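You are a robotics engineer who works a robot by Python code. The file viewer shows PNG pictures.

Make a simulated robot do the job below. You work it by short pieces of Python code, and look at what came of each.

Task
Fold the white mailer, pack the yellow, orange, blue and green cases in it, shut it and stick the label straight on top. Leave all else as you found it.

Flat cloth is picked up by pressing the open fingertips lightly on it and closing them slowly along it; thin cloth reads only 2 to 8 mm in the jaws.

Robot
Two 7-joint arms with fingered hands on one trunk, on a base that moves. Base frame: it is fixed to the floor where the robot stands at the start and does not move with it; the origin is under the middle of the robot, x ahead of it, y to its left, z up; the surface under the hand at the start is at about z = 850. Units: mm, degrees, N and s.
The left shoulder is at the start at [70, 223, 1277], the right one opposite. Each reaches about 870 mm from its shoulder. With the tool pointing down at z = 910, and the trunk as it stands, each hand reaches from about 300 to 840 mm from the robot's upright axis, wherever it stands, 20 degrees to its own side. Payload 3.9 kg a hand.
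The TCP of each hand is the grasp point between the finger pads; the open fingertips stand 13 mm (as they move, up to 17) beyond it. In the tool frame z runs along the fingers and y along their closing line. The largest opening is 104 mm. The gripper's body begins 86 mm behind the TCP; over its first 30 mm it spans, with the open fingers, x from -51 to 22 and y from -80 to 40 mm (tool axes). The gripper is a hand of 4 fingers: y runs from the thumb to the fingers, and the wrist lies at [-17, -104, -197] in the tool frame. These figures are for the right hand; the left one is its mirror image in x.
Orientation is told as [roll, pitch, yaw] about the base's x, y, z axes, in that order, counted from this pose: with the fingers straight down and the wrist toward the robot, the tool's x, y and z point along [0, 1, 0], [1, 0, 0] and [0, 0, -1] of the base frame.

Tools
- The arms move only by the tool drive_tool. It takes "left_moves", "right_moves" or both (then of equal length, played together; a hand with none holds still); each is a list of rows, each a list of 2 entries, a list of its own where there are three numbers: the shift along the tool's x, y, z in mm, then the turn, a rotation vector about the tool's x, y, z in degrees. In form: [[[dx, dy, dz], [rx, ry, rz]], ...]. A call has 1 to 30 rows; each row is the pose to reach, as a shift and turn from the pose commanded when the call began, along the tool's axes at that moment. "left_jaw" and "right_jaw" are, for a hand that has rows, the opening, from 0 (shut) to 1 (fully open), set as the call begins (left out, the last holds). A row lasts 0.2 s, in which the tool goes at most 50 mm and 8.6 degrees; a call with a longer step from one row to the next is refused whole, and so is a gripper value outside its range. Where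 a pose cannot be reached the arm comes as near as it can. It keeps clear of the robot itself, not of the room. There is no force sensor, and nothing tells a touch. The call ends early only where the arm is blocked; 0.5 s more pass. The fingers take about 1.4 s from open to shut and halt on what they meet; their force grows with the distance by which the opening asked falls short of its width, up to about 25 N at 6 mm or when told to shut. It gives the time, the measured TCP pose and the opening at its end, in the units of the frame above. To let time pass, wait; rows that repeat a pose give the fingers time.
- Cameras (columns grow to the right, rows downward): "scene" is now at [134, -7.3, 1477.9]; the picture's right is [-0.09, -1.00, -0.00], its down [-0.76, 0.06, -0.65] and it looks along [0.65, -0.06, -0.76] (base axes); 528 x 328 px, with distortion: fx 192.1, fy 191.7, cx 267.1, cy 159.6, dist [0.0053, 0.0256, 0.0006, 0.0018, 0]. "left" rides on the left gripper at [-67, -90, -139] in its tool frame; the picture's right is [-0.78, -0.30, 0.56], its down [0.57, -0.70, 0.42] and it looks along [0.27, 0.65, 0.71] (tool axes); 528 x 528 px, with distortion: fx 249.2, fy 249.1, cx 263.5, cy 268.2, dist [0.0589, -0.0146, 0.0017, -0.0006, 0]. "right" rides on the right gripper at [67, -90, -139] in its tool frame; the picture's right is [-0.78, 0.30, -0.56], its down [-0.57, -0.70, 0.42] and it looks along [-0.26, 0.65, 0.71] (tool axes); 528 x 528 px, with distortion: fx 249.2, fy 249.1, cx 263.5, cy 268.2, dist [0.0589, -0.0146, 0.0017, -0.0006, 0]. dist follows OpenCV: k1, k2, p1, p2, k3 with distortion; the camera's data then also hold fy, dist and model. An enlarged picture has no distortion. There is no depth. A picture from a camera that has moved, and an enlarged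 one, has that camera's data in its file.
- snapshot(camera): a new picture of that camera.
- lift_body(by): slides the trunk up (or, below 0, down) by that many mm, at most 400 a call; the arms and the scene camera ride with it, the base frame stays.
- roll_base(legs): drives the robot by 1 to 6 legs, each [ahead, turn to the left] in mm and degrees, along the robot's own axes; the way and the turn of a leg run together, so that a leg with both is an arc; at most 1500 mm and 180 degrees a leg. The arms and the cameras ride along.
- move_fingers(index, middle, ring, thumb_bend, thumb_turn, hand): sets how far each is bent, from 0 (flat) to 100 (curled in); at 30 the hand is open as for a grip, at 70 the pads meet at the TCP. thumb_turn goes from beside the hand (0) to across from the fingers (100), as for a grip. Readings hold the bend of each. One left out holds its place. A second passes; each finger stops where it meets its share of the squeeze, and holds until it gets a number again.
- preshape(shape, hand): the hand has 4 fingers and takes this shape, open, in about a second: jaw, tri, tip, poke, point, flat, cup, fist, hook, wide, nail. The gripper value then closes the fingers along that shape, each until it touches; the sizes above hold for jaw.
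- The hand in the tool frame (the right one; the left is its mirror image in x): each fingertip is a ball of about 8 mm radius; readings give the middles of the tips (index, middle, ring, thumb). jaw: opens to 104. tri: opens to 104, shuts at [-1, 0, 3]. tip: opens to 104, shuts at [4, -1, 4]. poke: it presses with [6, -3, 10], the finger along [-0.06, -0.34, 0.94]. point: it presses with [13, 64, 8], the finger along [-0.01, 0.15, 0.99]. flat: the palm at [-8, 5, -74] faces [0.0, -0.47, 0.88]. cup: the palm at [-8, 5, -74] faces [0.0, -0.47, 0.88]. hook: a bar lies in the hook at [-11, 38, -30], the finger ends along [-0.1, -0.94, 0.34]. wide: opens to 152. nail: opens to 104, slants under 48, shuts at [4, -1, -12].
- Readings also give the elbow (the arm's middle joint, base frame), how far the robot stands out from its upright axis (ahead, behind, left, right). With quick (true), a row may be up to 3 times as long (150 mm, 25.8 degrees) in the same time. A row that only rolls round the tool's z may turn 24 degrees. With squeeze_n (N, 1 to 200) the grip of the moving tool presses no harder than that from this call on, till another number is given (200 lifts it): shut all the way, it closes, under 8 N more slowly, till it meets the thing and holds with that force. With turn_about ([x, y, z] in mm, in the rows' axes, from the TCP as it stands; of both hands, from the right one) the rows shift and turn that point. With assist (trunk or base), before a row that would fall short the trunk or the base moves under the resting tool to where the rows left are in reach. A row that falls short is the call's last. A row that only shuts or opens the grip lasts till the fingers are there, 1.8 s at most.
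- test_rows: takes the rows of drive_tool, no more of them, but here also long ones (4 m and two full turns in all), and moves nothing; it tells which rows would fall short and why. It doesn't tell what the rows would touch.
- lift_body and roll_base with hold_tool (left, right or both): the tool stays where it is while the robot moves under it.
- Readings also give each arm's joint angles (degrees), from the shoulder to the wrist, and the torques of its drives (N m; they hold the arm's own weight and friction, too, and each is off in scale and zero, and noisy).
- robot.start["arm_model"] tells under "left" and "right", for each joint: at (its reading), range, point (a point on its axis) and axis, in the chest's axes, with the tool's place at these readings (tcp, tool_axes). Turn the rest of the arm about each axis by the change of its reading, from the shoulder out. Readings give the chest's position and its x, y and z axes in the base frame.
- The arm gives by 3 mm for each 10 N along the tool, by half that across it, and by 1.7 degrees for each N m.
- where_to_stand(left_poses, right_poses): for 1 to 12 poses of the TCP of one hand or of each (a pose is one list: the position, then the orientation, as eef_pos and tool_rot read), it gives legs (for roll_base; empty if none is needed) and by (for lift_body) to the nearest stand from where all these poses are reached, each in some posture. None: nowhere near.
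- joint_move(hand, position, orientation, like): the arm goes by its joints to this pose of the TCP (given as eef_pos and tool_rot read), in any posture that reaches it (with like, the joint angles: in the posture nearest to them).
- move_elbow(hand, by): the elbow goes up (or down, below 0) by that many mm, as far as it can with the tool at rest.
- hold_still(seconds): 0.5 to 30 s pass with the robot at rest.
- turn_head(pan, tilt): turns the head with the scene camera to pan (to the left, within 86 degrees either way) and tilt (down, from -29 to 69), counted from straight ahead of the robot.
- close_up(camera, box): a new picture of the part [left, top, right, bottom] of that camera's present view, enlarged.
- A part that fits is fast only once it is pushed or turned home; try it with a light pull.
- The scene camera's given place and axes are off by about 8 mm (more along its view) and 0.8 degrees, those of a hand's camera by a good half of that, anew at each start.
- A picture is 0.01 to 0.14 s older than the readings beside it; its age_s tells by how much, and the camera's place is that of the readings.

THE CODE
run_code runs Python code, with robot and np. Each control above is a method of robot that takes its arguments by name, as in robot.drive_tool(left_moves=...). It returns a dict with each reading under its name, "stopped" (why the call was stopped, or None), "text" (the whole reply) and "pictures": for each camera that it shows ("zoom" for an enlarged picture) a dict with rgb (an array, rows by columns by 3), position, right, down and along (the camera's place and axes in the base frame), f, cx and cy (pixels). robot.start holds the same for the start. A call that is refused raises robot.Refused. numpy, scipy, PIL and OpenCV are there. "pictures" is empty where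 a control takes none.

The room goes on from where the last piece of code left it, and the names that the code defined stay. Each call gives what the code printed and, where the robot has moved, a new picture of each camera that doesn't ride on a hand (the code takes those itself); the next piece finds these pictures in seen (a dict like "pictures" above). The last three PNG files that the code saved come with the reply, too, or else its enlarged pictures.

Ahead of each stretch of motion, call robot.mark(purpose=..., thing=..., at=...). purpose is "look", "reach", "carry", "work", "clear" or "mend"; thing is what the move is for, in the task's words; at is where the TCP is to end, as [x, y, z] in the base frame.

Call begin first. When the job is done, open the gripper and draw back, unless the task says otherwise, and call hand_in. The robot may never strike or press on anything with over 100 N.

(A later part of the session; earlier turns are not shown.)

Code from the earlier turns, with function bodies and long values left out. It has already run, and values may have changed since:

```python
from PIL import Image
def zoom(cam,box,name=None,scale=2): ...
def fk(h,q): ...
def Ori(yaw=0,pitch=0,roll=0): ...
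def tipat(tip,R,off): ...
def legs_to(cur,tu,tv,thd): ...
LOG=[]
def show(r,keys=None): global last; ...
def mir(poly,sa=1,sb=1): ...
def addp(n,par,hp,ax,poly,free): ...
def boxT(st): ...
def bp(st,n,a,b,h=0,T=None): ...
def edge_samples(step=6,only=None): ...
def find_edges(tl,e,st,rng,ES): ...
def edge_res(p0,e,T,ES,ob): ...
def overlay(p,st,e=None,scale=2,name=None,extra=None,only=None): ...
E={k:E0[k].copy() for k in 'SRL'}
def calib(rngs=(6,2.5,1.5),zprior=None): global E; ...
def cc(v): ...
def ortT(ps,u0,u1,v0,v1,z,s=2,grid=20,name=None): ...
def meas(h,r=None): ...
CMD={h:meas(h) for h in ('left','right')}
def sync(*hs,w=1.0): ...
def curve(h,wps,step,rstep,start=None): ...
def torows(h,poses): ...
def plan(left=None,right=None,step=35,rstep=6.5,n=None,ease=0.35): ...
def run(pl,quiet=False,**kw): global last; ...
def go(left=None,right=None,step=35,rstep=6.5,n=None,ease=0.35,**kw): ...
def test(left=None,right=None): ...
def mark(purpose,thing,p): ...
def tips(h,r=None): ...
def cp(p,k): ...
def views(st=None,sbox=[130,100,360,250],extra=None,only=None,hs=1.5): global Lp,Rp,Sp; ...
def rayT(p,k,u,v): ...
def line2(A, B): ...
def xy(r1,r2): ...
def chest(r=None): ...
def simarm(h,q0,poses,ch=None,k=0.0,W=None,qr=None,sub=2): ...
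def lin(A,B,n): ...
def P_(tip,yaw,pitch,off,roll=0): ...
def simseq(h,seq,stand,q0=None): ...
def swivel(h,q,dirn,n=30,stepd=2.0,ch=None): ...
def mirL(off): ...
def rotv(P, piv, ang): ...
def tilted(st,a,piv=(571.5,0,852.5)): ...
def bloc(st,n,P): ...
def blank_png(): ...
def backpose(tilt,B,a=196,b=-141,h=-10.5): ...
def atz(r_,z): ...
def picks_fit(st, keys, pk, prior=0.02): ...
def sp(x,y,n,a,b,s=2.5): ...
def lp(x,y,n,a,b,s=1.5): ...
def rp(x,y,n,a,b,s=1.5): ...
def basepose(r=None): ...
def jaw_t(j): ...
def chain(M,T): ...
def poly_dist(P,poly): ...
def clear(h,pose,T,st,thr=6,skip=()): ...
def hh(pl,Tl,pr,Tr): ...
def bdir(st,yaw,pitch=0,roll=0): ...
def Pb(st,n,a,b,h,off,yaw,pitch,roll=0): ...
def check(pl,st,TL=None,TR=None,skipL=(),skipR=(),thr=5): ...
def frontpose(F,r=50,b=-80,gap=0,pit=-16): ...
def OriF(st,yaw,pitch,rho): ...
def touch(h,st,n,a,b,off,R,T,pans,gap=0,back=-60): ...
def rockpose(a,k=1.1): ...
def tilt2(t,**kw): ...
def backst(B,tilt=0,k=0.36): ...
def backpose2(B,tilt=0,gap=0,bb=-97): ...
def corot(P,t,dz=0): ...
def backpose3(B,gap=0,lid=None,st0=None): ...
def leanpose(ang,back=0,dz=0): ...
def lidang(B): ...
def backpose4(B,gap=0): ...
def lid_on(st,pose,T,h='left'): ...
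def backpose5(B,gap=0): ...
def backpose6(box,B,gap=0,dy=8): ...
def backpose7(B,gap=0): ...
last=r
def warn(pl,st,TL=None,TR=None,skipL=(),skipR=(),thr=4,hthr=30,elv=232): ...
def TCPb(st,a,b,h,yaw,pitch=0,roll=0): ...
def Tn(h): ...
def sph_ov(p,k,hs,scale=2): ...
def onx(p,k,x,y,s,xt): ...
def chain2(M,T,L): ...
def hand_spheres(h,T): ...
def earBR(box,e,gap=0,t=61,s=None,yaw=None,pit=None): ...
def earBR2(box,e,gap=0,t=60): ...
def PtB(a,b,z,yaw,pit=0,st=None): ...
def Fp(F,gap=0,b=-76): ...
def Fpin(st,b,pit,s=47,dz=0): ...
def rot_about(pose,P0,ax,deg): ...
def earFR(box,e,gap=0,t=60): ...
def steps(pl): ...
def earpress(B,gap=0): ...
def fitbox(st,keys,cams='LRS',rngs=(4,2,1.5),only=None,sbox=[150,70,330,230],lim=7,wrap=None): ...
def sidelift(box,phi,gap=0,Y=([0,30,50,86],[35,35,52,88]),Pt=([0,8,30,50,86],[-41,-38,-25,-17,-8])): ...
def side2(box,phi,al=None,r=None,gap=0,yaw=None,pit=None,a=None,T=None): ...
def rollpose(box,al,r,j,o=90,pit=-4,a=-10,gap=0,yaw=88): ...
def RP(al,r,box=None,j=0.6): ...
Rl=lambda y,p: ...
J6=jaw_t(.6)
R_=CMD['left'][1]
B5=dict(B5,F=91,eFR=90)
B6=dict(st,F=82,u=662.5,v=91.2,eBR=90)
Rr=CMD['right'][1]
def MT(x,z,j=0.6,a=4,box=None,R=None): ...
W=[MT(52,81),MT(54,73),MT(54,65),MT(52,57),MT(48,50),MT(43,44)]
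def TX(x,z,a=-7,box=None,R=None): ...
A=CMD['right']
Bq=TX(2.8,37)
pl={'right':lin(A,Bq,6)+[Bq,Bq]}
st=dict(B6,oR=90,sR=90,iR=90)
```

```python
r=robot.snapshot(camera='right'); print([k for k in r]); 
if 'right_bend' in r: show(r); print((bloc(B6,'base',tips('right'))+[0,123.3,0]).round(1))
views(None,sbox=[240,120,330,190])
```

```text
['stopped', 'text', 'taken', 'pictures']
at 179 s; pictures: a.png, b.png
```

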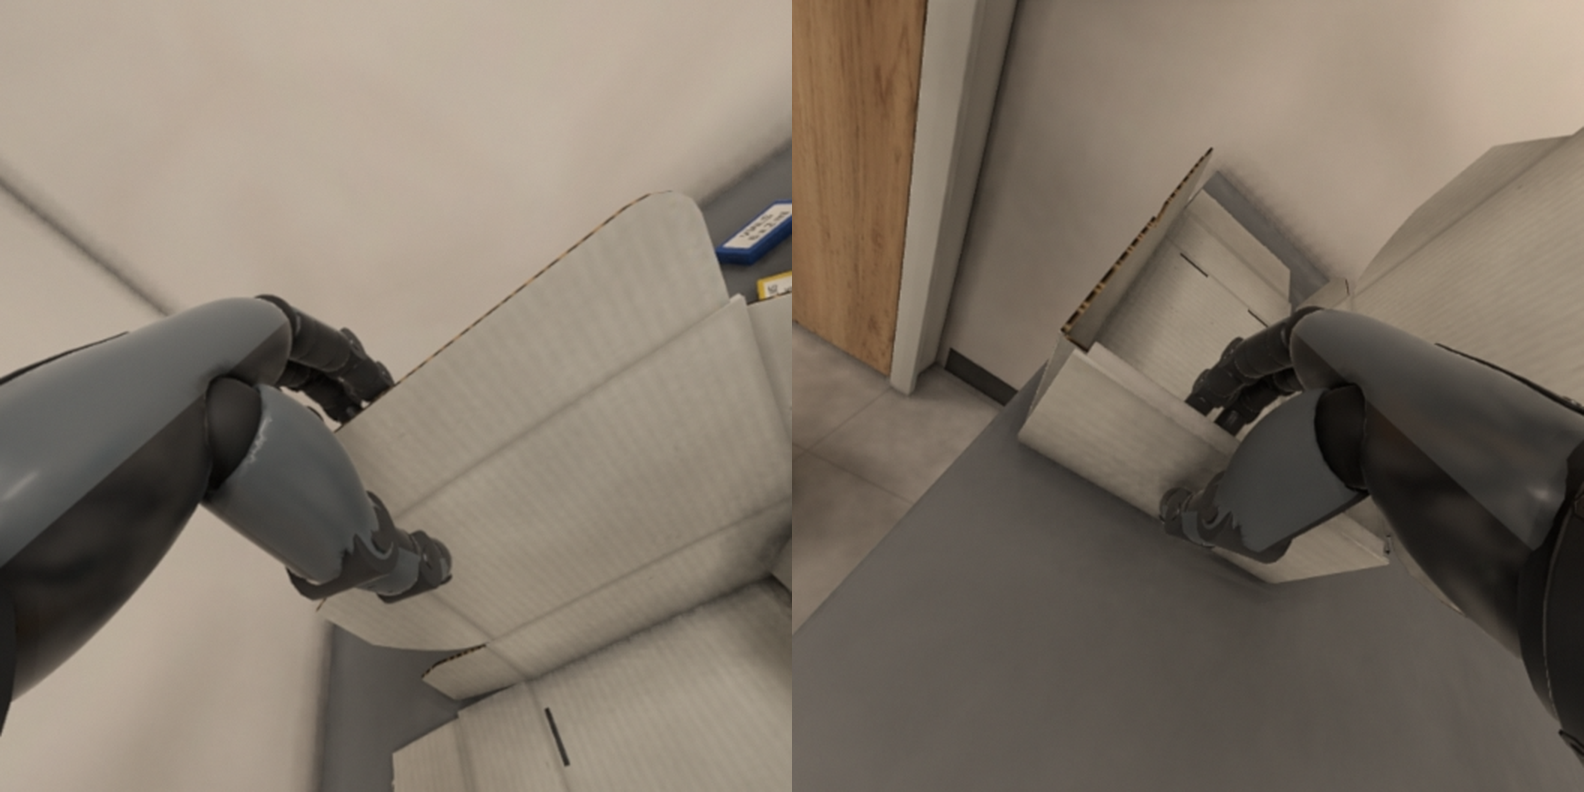

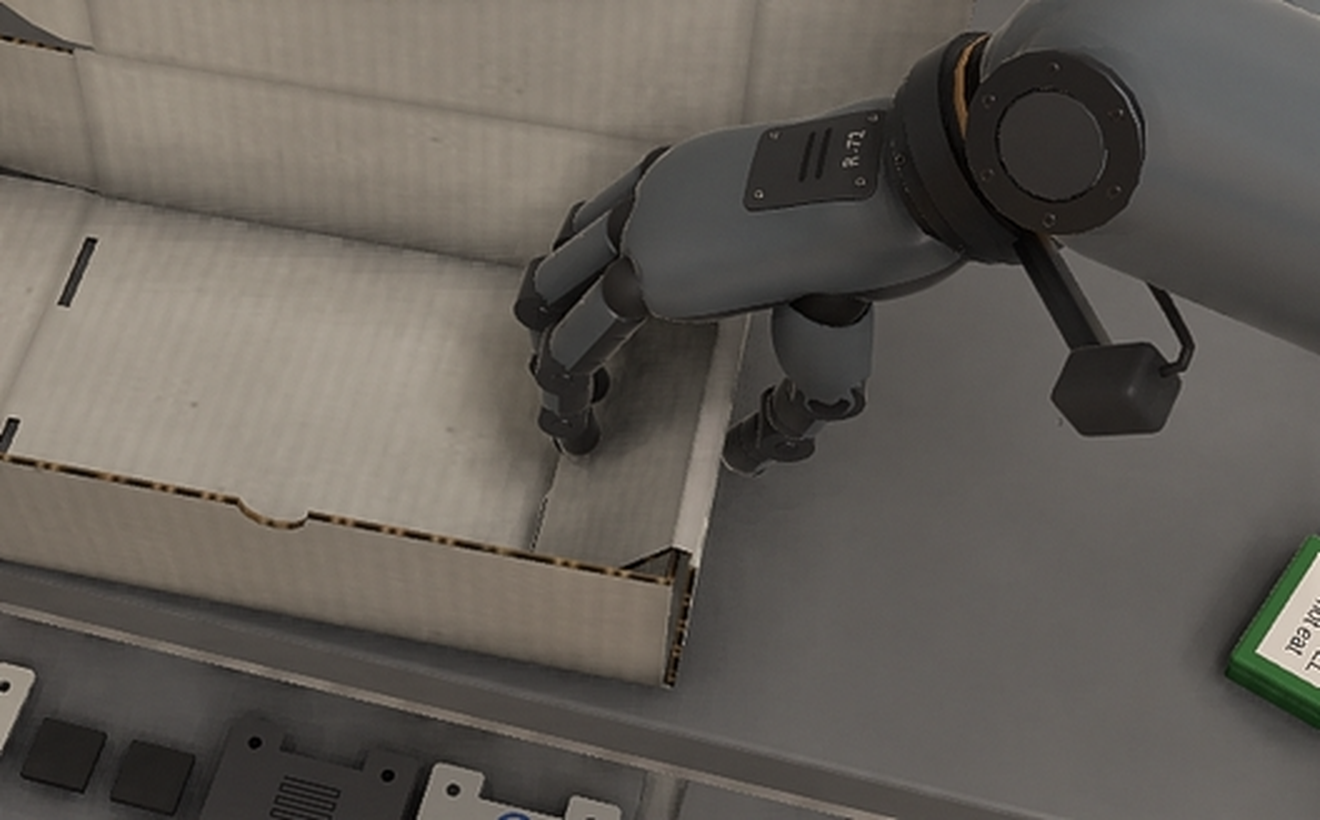

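```python
r=robot.hold_still(seconds=1.5); show(r); print((bloc(B6,'base',tips('right'))+[0,123.3,0]).round(1))
views(None,sbox=[240,120,330,190])
```

```text
t=180.2 stopped=None
 left: p=[ 720.6  141.1 1133.3] rpy=[ -0.2 -19.8   1.8] w=62.2 jaw bend=[46.0, 46.0, 46.0, 46.0, 100.0] q=[ 34  15 -22 109   8 -78  24] el=[ 291.  214. 1066.]
 right: p=[661.8 -32.2 890.8] rpy=[ 0.3 -4.  90.3] w=37.0 jaw bend=[51.0, 49.0, 50.0, 63.0, 100.0] q=[ 39  48 -54  98  81 -49 -32] el=[ 472. -426. 1147.]
 base=[ 110.7 -113.7] hd=15.7 chest z=1284.7
[[-14.8  34.1  33.5]
 [  6.3  36.1  33.1]
 [ 27.2  34.4  38.2]
 [ -6.7  -9.3  33.8]]
at 181 s; pictures: scene, a.png, b.png
```

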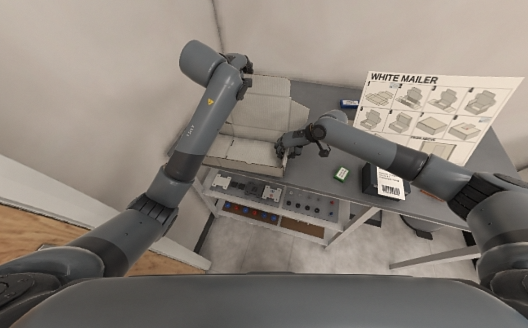

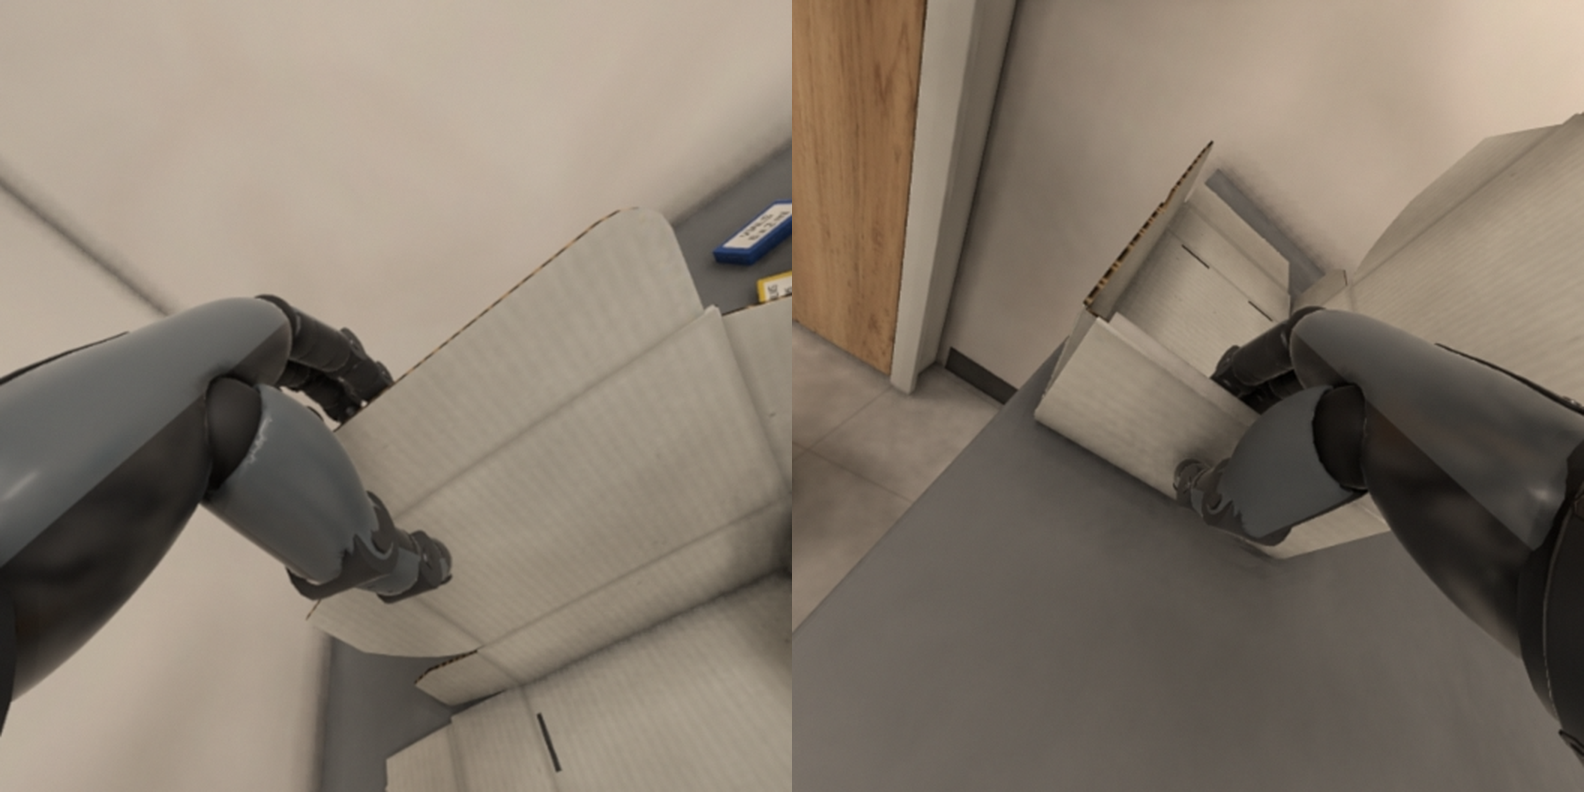

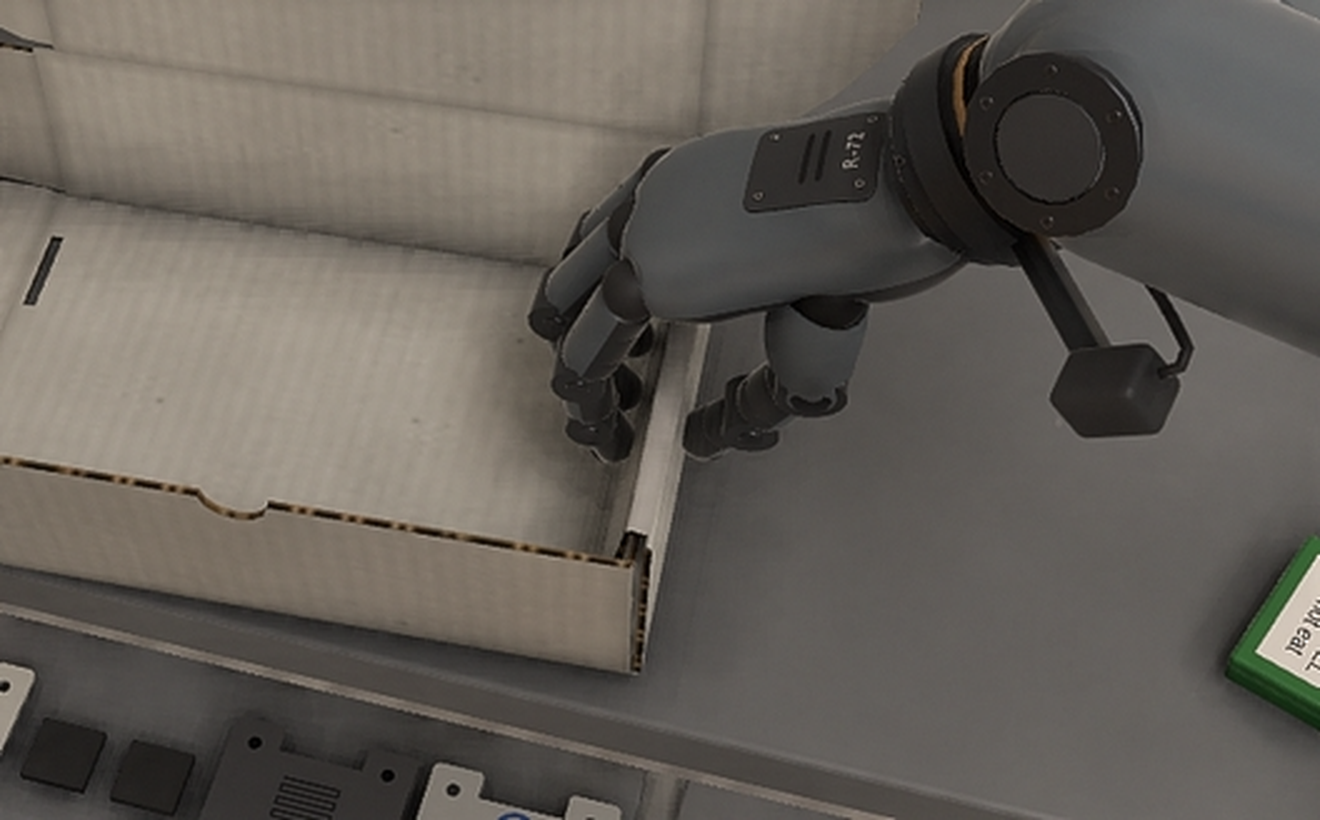

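```python
r=robot.hold_still(seconds=1.0); show(r); print(last['right_fingertips'],last['right_joint torques'])
st=fitbox(dict(B6,v=101,oR=88,sR=88,iR=88),['u','v','yaw','B','lid','roll'],only=['base','B','lid','tuck','dR','dL','oL','iL'],sbox=[160,40,360,230],rngs=(8,4,1.5),lim=10)
print((bloc(st,'base',tips('right'))+[0,123.3,0]).round(1))
views(st,sbox=[240,120,330,190],only=['base','F','B','iR','oR'])
```

```text
t=181.9 stopped=None
 left: p=[ 720.5  141.2 1133.3] rpy=[ -0.2 -19.8   1.8] w=62.2 jaw bend=[46.0, 46.0, 46.0, 46.0, 100.0] q=[ 34  15 -22 109   8 -78  24] el=[ 291.  214. 1066.]
 right: p=[662.  -32.  890.5] rpy=[ 0.3 -4.  90.3] w=18.7 jaw bend=[60.0, 59.0, 57.0, 76.0, 100.0] q=[ 39  48 -54  98  81 -49 -32] el=[ 472. -426. 1147.]
 base=[ 110.7 -113.7] hd=15.7 chest z=1284.7
[[9.6, 21.4, 2.8], [-11.3, 23.5, 2.1], [-31.6, 24.5, 0.0], [0.8, 0.6, -1.3]] [15.51, 5.42, 10.11, 4.3, -0.46, 0.56, 0.21]
{'u': 663.5, 'v': 102.6, 'yaw': 4.3, 'B': 88.9, 'lid': -1.0, 'roll': 0.0} [44, 35, 51] 0.21
[[-19.5  12.9  34.3]
 [  1.2  13.4  35. ]
 [ 21.2  12.9  37. ]
 [-12.3  -8.5  36.8]]
at 182 s; pictures: scene, a.png, b.png
```

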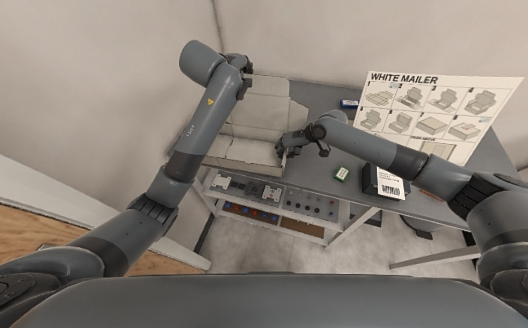

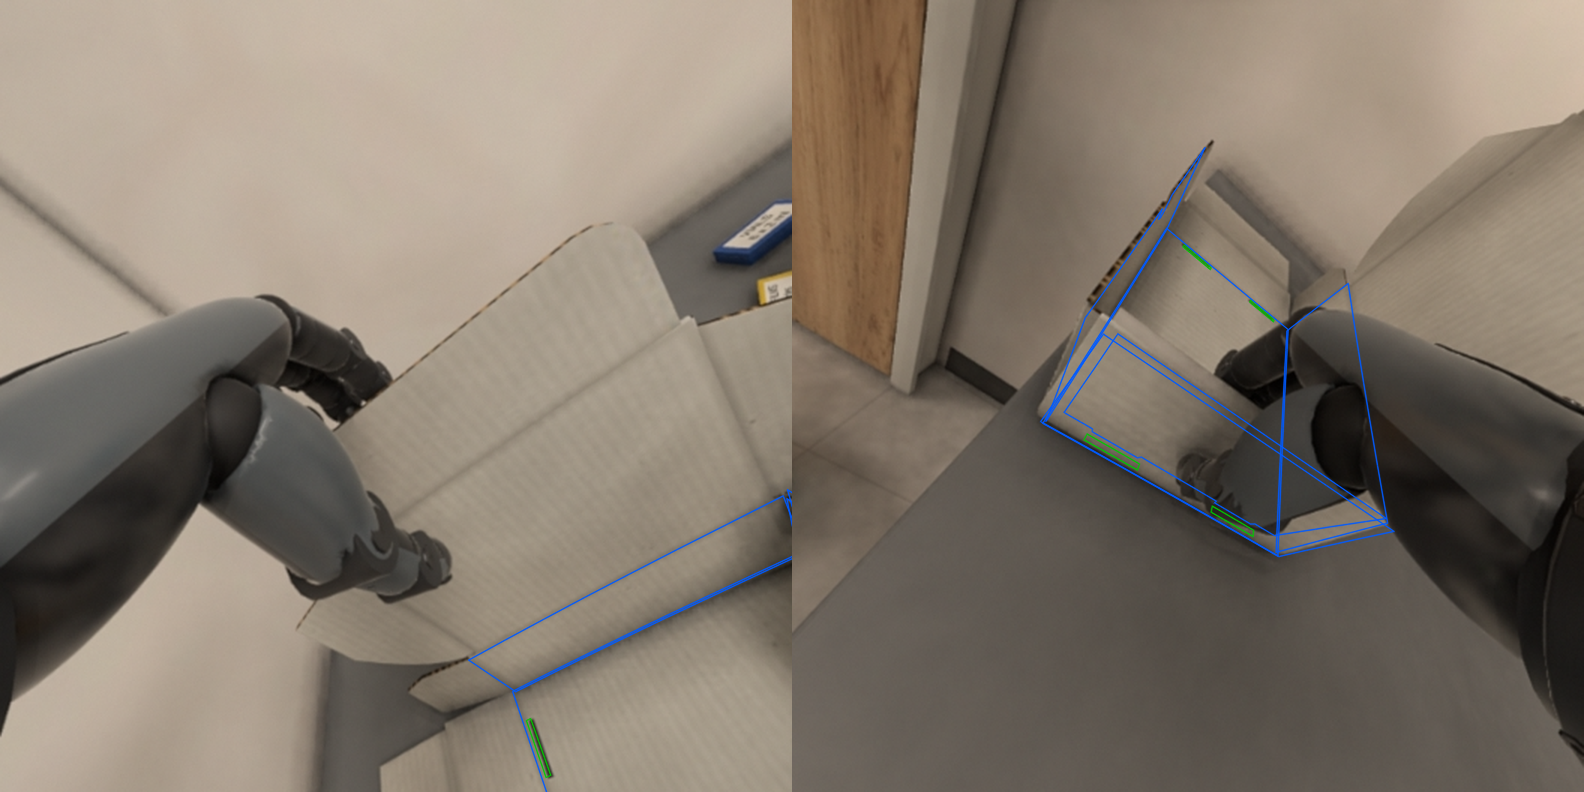

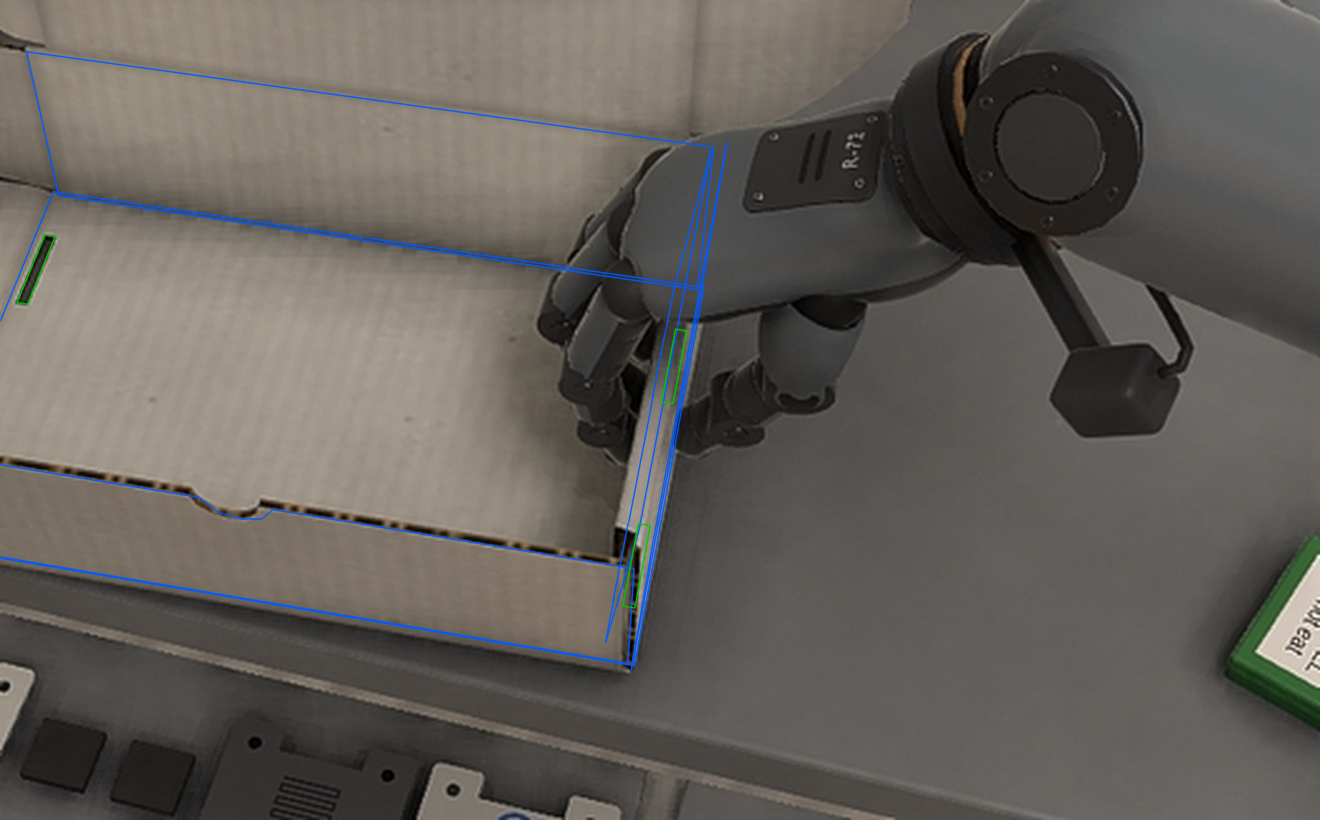

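```python
for x in LOG[-4:]: print('click' in x['text'], len(x['text']))
print(LOG[-1]['text'][:2500])
z=zoom('right',[140,170,290,320]); overlay(z,None,E['R'],1.5,'a.png')
z2=zoom('scene',[262,140,306,180]); overlay(z2,None,E['S'],1.5,'b.png')
```

```text
False 1203
False 1205
False 1134
False 1132
time: 181.9
left_eef_pos: [729.8, -80.7, 1133.3]
left_tool_rot: [-0.2, -19.8, -15.6]
left_gripper_width: 62.2
left_shape: jaw
left_bend: [46.0, 46.0, 46.0, 46.0, 100.0]
left_fingertips: [[-10.2, 38.3, 4.3], [10.8, 40.3, 4.7], [32.4, 38.6, -0.3], [-0.4, -40.4, 3.2]]
left_joint angles: [33.5, 14.7, -21.5, 108.6, 8.4, -77.8, 23.9]
left_joint torques: [15.54, 1.51, 3.83, 6.81, -0.89, 0.82, 0.07]
left_elbow: [341.6, 117.6, 1065.6]
right_eef_pos: [622.1, -228.5, 890.5]
right_tool_rot: [0.3, -4.0, 72.9]
right_gripper_width: 18.7
right_shape: jaw
right_bend: [60.0, 59.0, 57.0, 76.0, 100.0]
right_fingertips: [[9.6, 21.4, 2.8], [-11.3, 23.5, 2.1], [-31.6, 24.5, 0.0], [0.8, 0.6, -1.3]]
right_joint angles: [39.4, 48.0, -54.2, 98.4, 80.6, -48.6, -32.2]
right_joint torques: [15.51, 5.42, 10.11, 4.3, -0.46, 0.56, 0.21]
right_elbow: [322.7, -547.7, 1146.7]
trunk travel left (down, up): [-738.0, 202.0]
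robot x, y, heading: [71.6, -141.6, -1.7]
stands out: [717.0, 235.0, 333.0, 476.0]
chest position: [70.0, -139.7, 1284.7]
chest axes: [[0.9997, -0.0258, -0.0003], [0.0258, 0.9997, 0.0], [0.0003, 0.0, 1.0]]
head pan, tilt: [0.0, 55.1]
at 182 s; pictures: a.png, b.png
```

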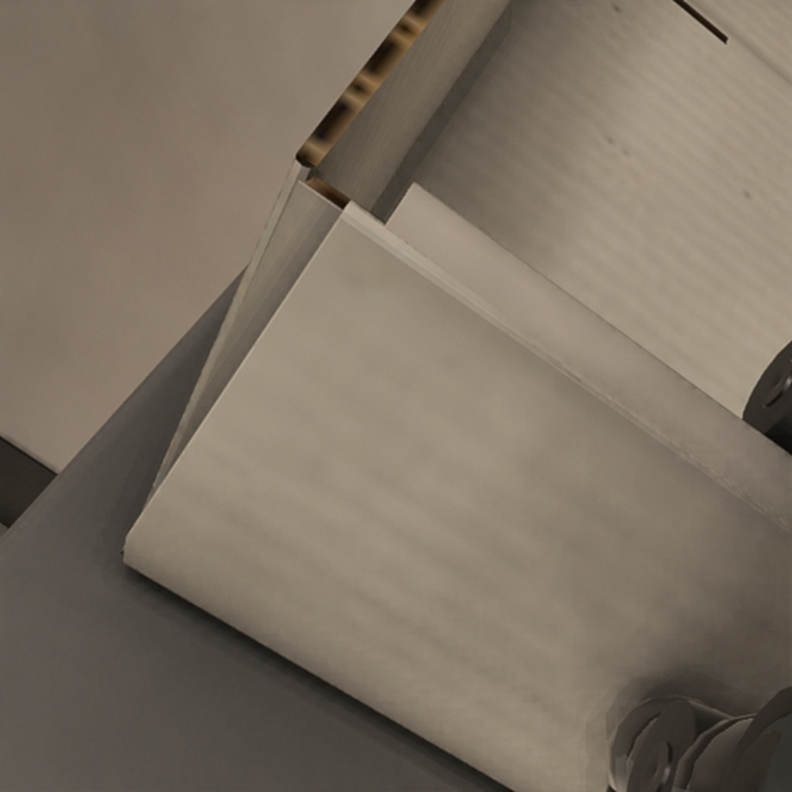

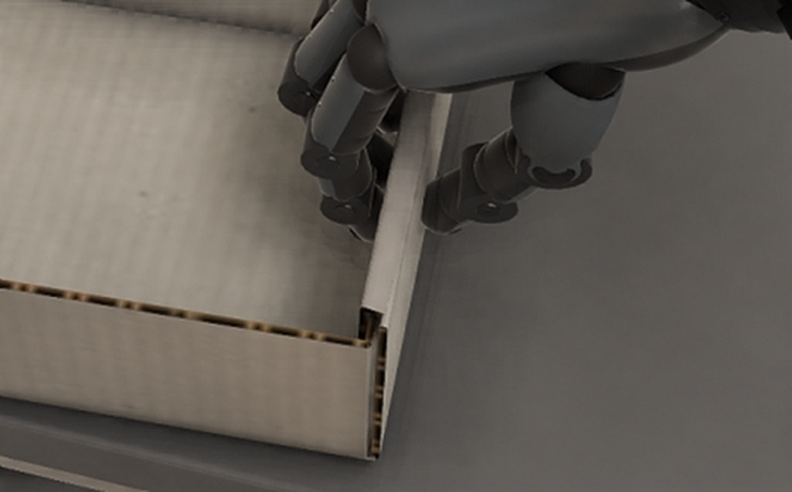

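```python
B7=dict(st,F=83,B=88,lid=0,oR=90,sR=80,iR=100,eFR=90,eBR=90); B7.pop('roll',None)
print(bp(B7,'tuck',379.5,40).round(1))
W=[(np.array([733,141,1152.]),Ori(2,-20)),(np.array([722,143,1180.]),Ori(0,-20)),(np.array([670,150,1176.]),Ori(-4,-16)),(np.array([630,158,1100.]),Ori(-12,-8)),(np.array([622,160,1020.]),Ori(-18,-4))]
pl=plan(left=W,step=35); n=len(pl['left'])
A=CMD['right']; pl['right']=lin(A,(A[0]+[0,0,-4.5],A[1]),4); pl['right']+=[pl['right'][-1]]*(n-4)
bad=warn({'left':pl['left']},B7,TL=J6)
if bad==0:
    mark('work','right inner wall of the mailer',pl['right'][-1][0])
    r=run(pl); print(last['right_fingertips'],last['right_joint torques'])
    views(B7,sbox=[240,120,330,190],only=['base'])
```

```text
[ 750.   149.8 1157.1]
left q [ 19.  22. -18. 117.  31. -83.   2.] el [ 211.  246. 1038.] max v 246 err 0 rows 10
at 182 s; pictures: none, as the robot has not moved
```

```python
W=[(np.array([733,141,1152.]),Ori(2,-20)),(np.array([722,141,1180.]),Ori(0,-20)),(np.array([670,141,1176.]),Ori(-2,-16)),(np.array([636,140,1100.]),Ori(-8,-8)),(np.array([628,140,1020.]),Ori(-12,-4))]
pl=plan(left=W,step=35); n=len(pl['left'])
A=CMD['right']; pl['right']=lin(A,(A[0]+[0,0,-4.5],A[1]),4); pl['right']+=[pl['right'][-1]]*(n-4)
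bad=warn({'left':pl['left']},B7,TL=J6)
if bad==0:
    mark('work','right inner wall of the mailer',pl['right'][-1][0])
    r=run(pl); print(last['right_fingertips'],last['right_joint torques'])
    views(B7,sbox=[160,80,360,230],only=['base'])
```

```text
left q [ 20.  20. -22. 117.  23. -83.  11.] el [ 217.  234. 1035.] max v 234 err 0 rows 10
at 182 s; pictures: none, as the robot has not moved
```

```python
if warn({'left':pl['left']},B7,TL=J6,elv=238)==0:
    mark('work','right inner wall of the mailer',pl['right'][-1][0])
    r=run(pl); print(last['right_fingertips'],last['right_joint torques'])
    views(B7,sbox=[160,80,360,230],only=['base'])
```

```text
left q [ 20.  20. -22. 117.  23. -83.  11.] el [ 217.  234. 1035.] max v 234 err 0 rows 10
t=185.1 stopped=None
 left: p=[ 630.6  139.  1019.6] rpy=[ -0.3  -3.8 -12.1] w=62.2 jaw bend=[46.0, 46.0, 46.0, 46.0, 100.0] q=[ 20  20 -22 116  23 -83  10] el=[ 217.  232. 1037.]
 right: p=[660.9 -30.8 887.6] rpy=[ 0.3 -4.  90.4] w=14.3 jaw bend=[61.0, 60.0, 59.0, 74.0, 100.0] q=[ 39  48 -54  98  80 -48 -32] el=[ 467. -424. 1146.]
 base=[ 110.7 -113.7] hd=15.7 chest z=1285.0
 dev left [ 2.6 -1.  -0.4] [-0.3  0.3 -0.1]
 dev right [1.2 0.9 0.5] [-0.   0.3  0. ]
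[[9.9, 20.0, 3.0], [-11.1, 21.2, 3.1], [-31.4, 22.8, -0.6], [0.4, 0.6, 0.3]] [14.47, 5.55, 8.96, 3.77, -0.56, 0.24, 0.22]
at 185 s; pictures: scene, a.png, b.png
```

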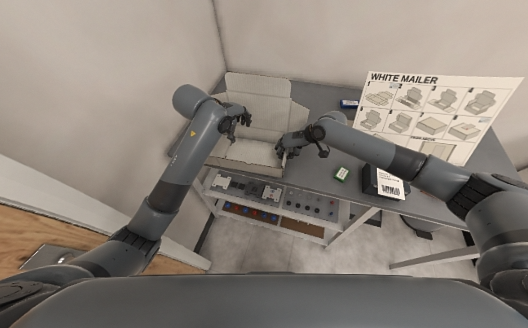

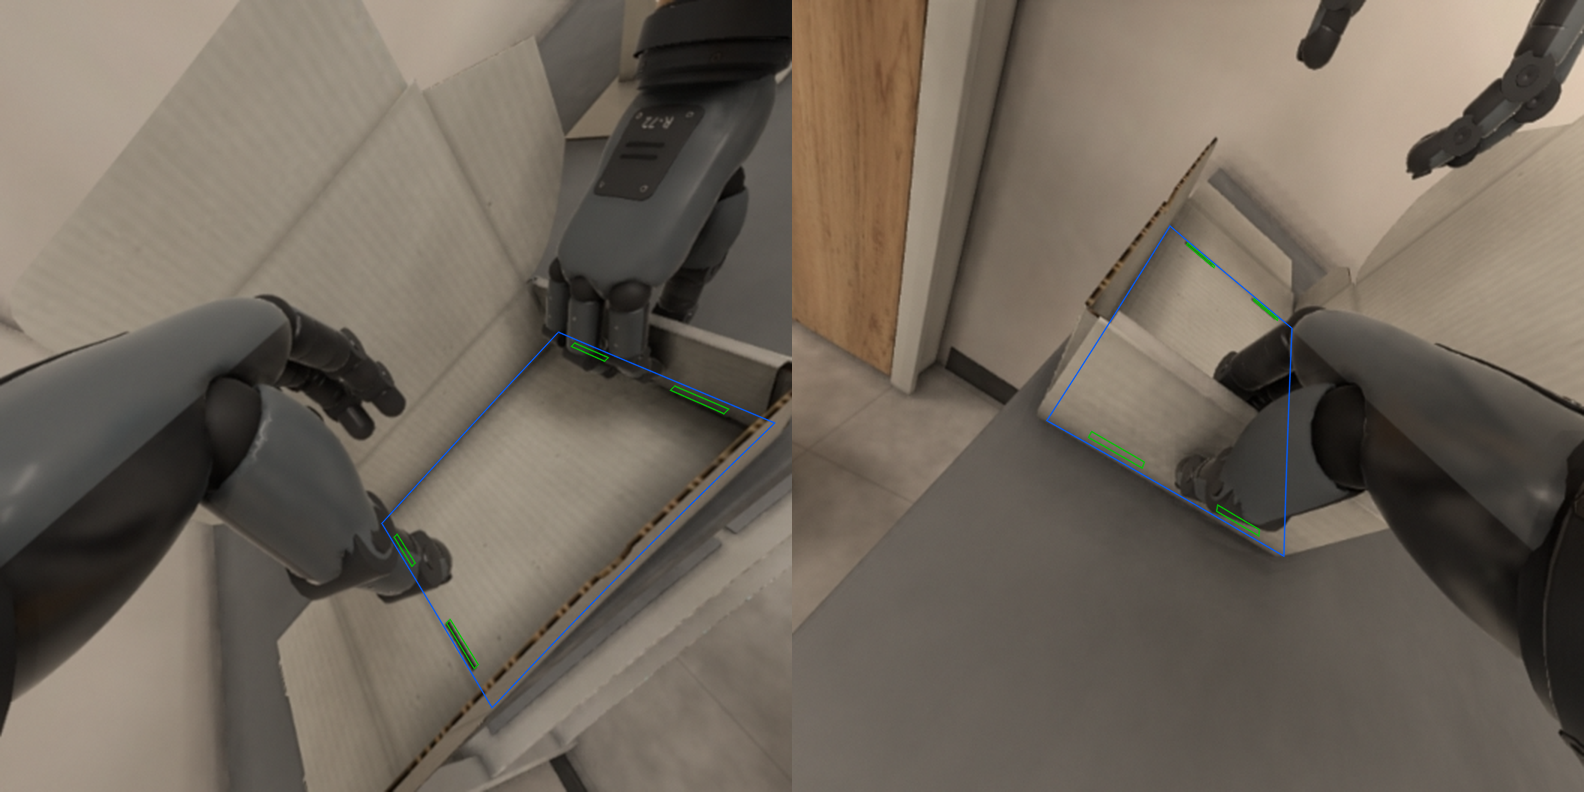

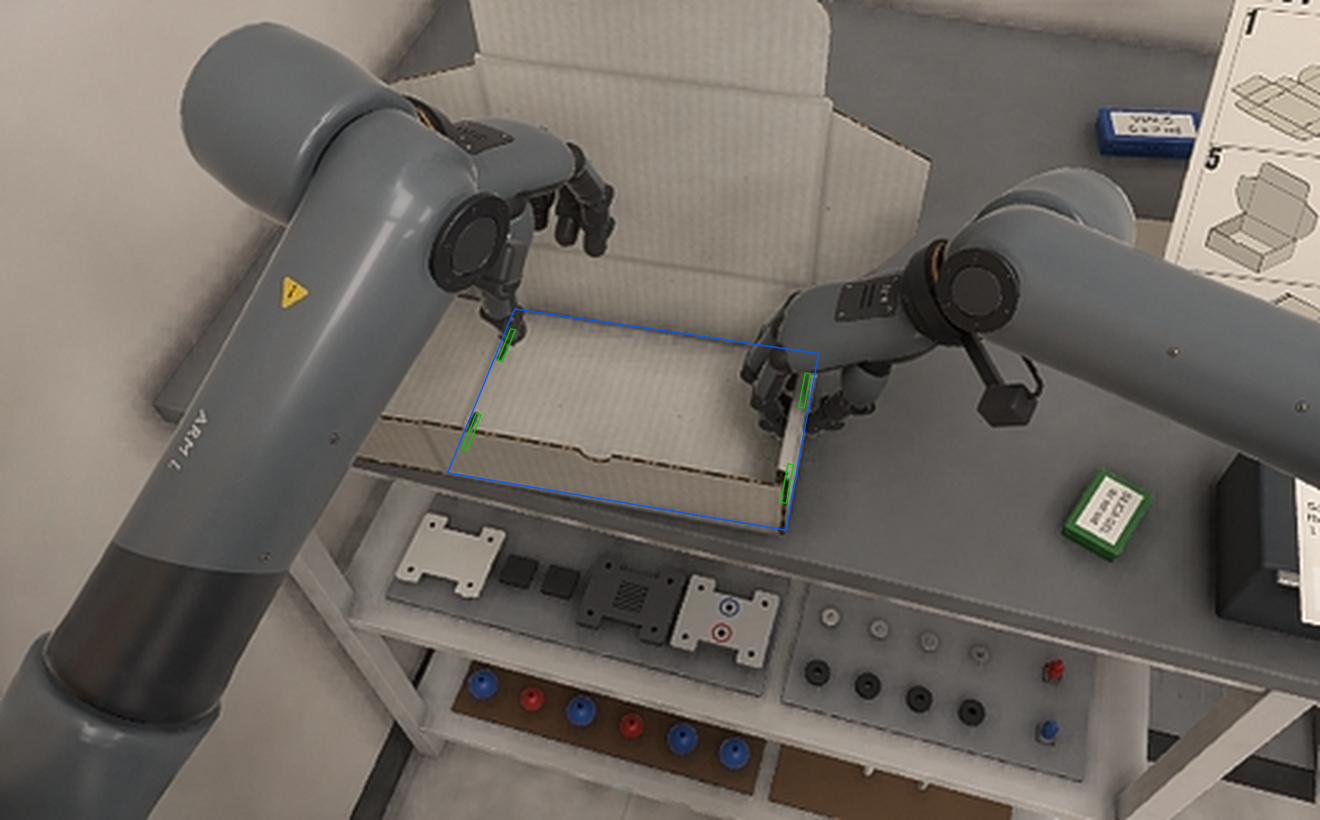

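```python
z=zoom('left',[430,205,527,302]); im=z['rgb'].astype(float); im=np.clip((im/im.max())**0.6*255,0,255).astype(np.uint8)
Image.fromarray(im).resize((1056,1056),Image.LANCZOS).save('a.png')
z=zoom('right',[140,170,290,320]); overlay(z,None,E['R'],1.5,'b.png')
```

```text
at 185 s; pictures: a.png, b.png
```

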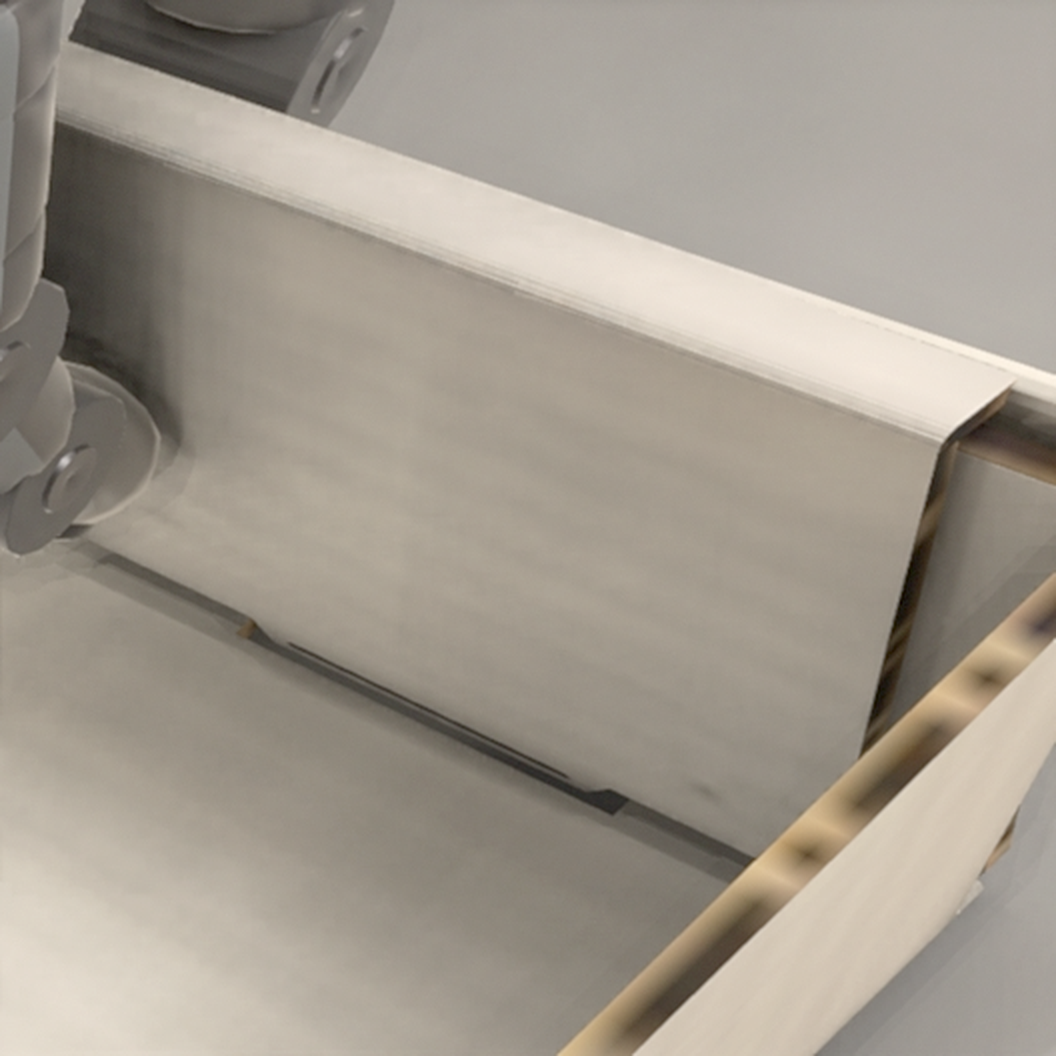

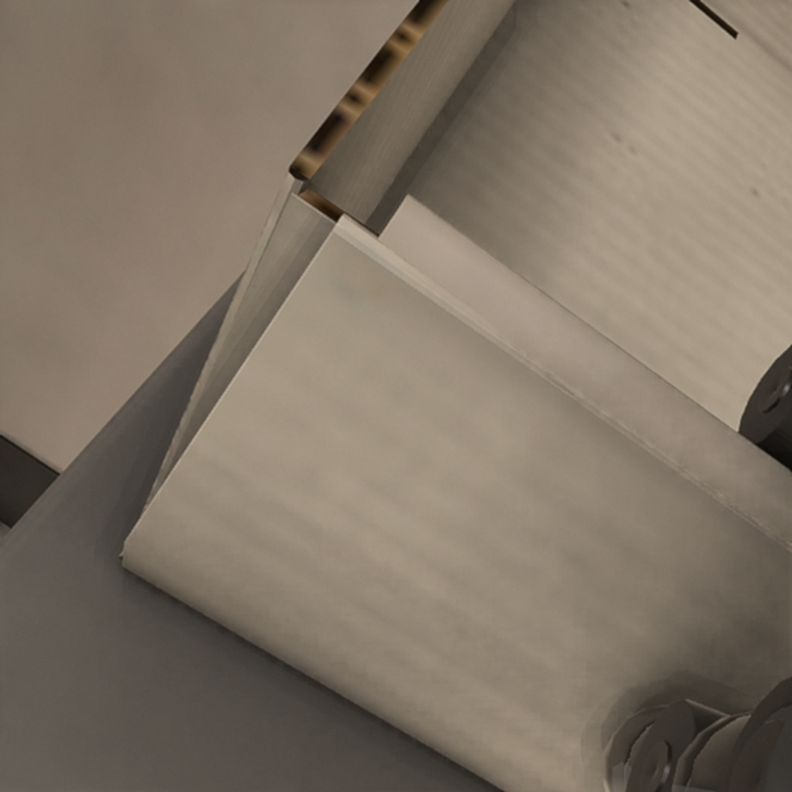

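```python
st=fitbox(dict(B7,sR=70,iR=110),['u','v','yaw','B','lid','F'],only=['base','F','B','lid','tuck','dR','dL','oL','iL'],sbox=[160,40,360,230],rngs=(4,2,1.5))
print((bloc(st,'base',tips('right'))+[0,123.3,0]).round(1))
B8=dict(st)
TRn=np.array(last['right_fingertips'])
for j,pit in [(0.2,-28),(0.22,-33),(0.26,-30)]:
    R=bdir(B8,-3,pit); T=jaw_t(j); TLm=T*[-1,1,1]
    # thumb on F, index on strip
    p=tipat(bp(B8,'base',-55,5-123.3,84.5),R,TLm[0]); th=bloc(B8,'base',p+R@TLm[3])[0]
    p=p+bdir(B8,0)@np.array([0,1,0])*(-88.5-th[0])
    print(j,pit,(bloc(B8,'base',p+TLm@R.T)+[0,123.3,0]).round(1).tolist(),hh((p,R),T,meas('right'),TRn),clear('left',(p,R),T,dict(B8,F=90,sR=90,iR=90),5))
    o=simarm('left',last['left_joint angles'],lin(CMD['left'],(p,R),10),k=0.01,sub=1); print(o[-1][0].round(),o[-1][1].round(),o[-1][2])
```

```text
{'u': 662.0, 'v': 103.6, 'yaw': 3.3, 'B': 87.5, 'lid': 0.8, 'F': 82.1} [35, 0, 85] 0.11
[[-17.5  11.4  31.1]
 [  3.3  11.5  30.9]
 [ 23.4  11.8  34.6]
 [ -9.1  -8.4  32.3]]
0.2 -28 [[-56.0, 5.0, 84.5], [-54.7, 23.7, 84.0], [-55.8, 43.5, 88.0], [-88.5, 14.6, 68.1]] mid2-palm:11 {'F': 'th3:-1', 'oR': 'idx3:3', 'sR': 'idx3:2', 'iR': 'idx3:2'}
[ -8.   5. -47. 109. -40. -44.  42.] [ 92. 120. 995.] 1.0641131088970617e-06
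0.22 -33 [[-55.8, 5.0, 84.5], [-54.5, 23.8, 84.0], [-55.9, 43.7, 87.8], [-88.5, 14.7, 64.2]] mid2-palm:13 {'F': 'th3:-1', 'oR': 'idx3:3', 'sR': 'idx3:2', 'iR': 'idx3:2'}
[-14.   2. -44. 106. -49. -34.  44.] [ 71.  96. 999.] 5.537248084510695e-06
0.26 -30 [[-51.3, 5.0, 84.5], [-50.0, 24.0, 84.0], [-51.2, 44.1, 87.9], [-88.5, 15.2, 63.9]] mid2-palm:8 {'F': 'th3:-1', 'oR': 'idx3:3', 'sR': 'idx3:2', 'iR': 'idx3:2'}
[-10.   4. -45. 107. -43. -40.  43.] [ 85. 111. 996.] 1.8822090364128027e-06
at 185 s; pictures: 1029_zoom.png, 1030_zoom.png, 1031_zoom.png
```

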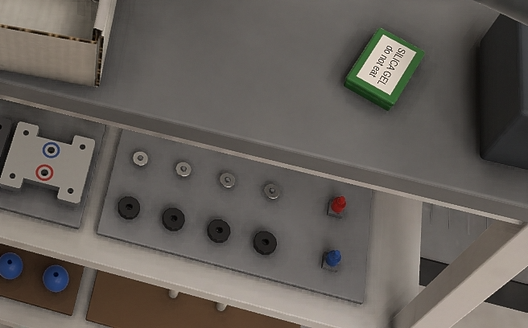

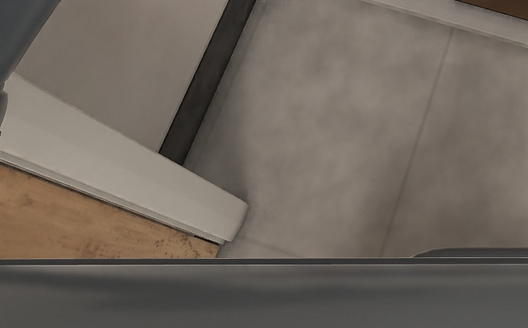

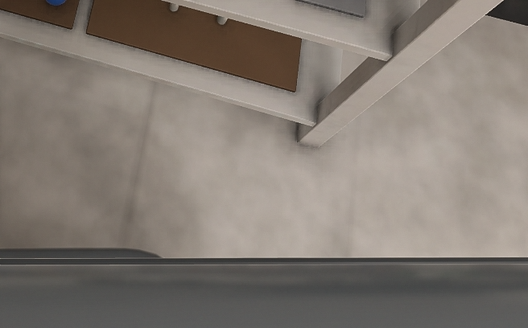

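```python
j=0.22; T22=jaw_t(j); TLm=T22*[-1,1,1]; Rq=bdir(B8,-6,-30)
def LP(ath,x,z,box=None):
    box=box or B8
    p=tipat(bp(box,'base',-55,x-123.3,z),Rq,TLm[0]); th=bloc(box,'base',p+Rq@TLm[3])[0]
    return (p+bdir(box,0)@np.array([0,1,0])*(ath-th[0]),Rq)
P1=LP(-108,4,93)
W=[(np.array([600,75,995.]),Ori(-7,-16)),(P1[0]+[-3,6,22],bdir(B8,-6,-28)),P1]
pl=plan(left=W,step=30)
Ts=[jaw_t(max(j,0.6-0.143*(i+1))) for i in range(len(pl['left']))]
print(robot.test_rows(left_moves=torows('left',pl['left']))['text'][:200])
if warn(pl,B8,TL=Ts,elv=238,hthr=12)==0:
    mark('reach','front wall and right inner wall of the mailer',P1[0])
    r=run(pl,left_jaw=j)
    print((bloc(B8,'base',tips('left'))+[0,123.3,0]).round(1))
    views(B8,sbox=[240,120,330,190],only=['base','F','sR','iR'])
```

```text
every row is in reach
left fingertips at the last pose, as now bent (base frame): [[577.0, -206.0, 959.0], [584.0, -186.0, 959.0], [590.0, -165.0, 962.0], [515.0, -173.0, 920.0]]
left q [-12.   8. -47. 113. -40. -41.  40.] el [ 69. 127. 998.] max v 225 err 0 rows 8
t=187.3 stopped=None
 left: p=[576.4 -12.2 943.6] rpy=[ -0.1 -29.9  -2.5] w=22.6 jaw bend=[62.0, 62.0, 61.0, 62.0, 100.0] q=[ -8  13 -50 113 -40 -43  47] el=[ 79. 155. 999.]
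 right: p=[661.  -31.2 887.6] rpy=[ 0.3 -4.  90.4] w=14.0 jaw bend=[61.0, 60.0, 59.0, 74.0, 100.0] q=[ 40  48 -56  98  81 -48 -32] el=[ 473. -427. 1146.]
 base=[ 110.7 -113.7] hd=15.7 chest z=1284.5
 dev left [1.3 0.3 1.1] [-0.1  0.1  0.1]
[[ -73.7    4.8   93.5]
 [ -71.5   22.4   93.6]
 [ -71.2   42.5   95.5]
 [-106.    15.6   76. ]]
at 187 s; pictures: scene, a.png, b.png
```

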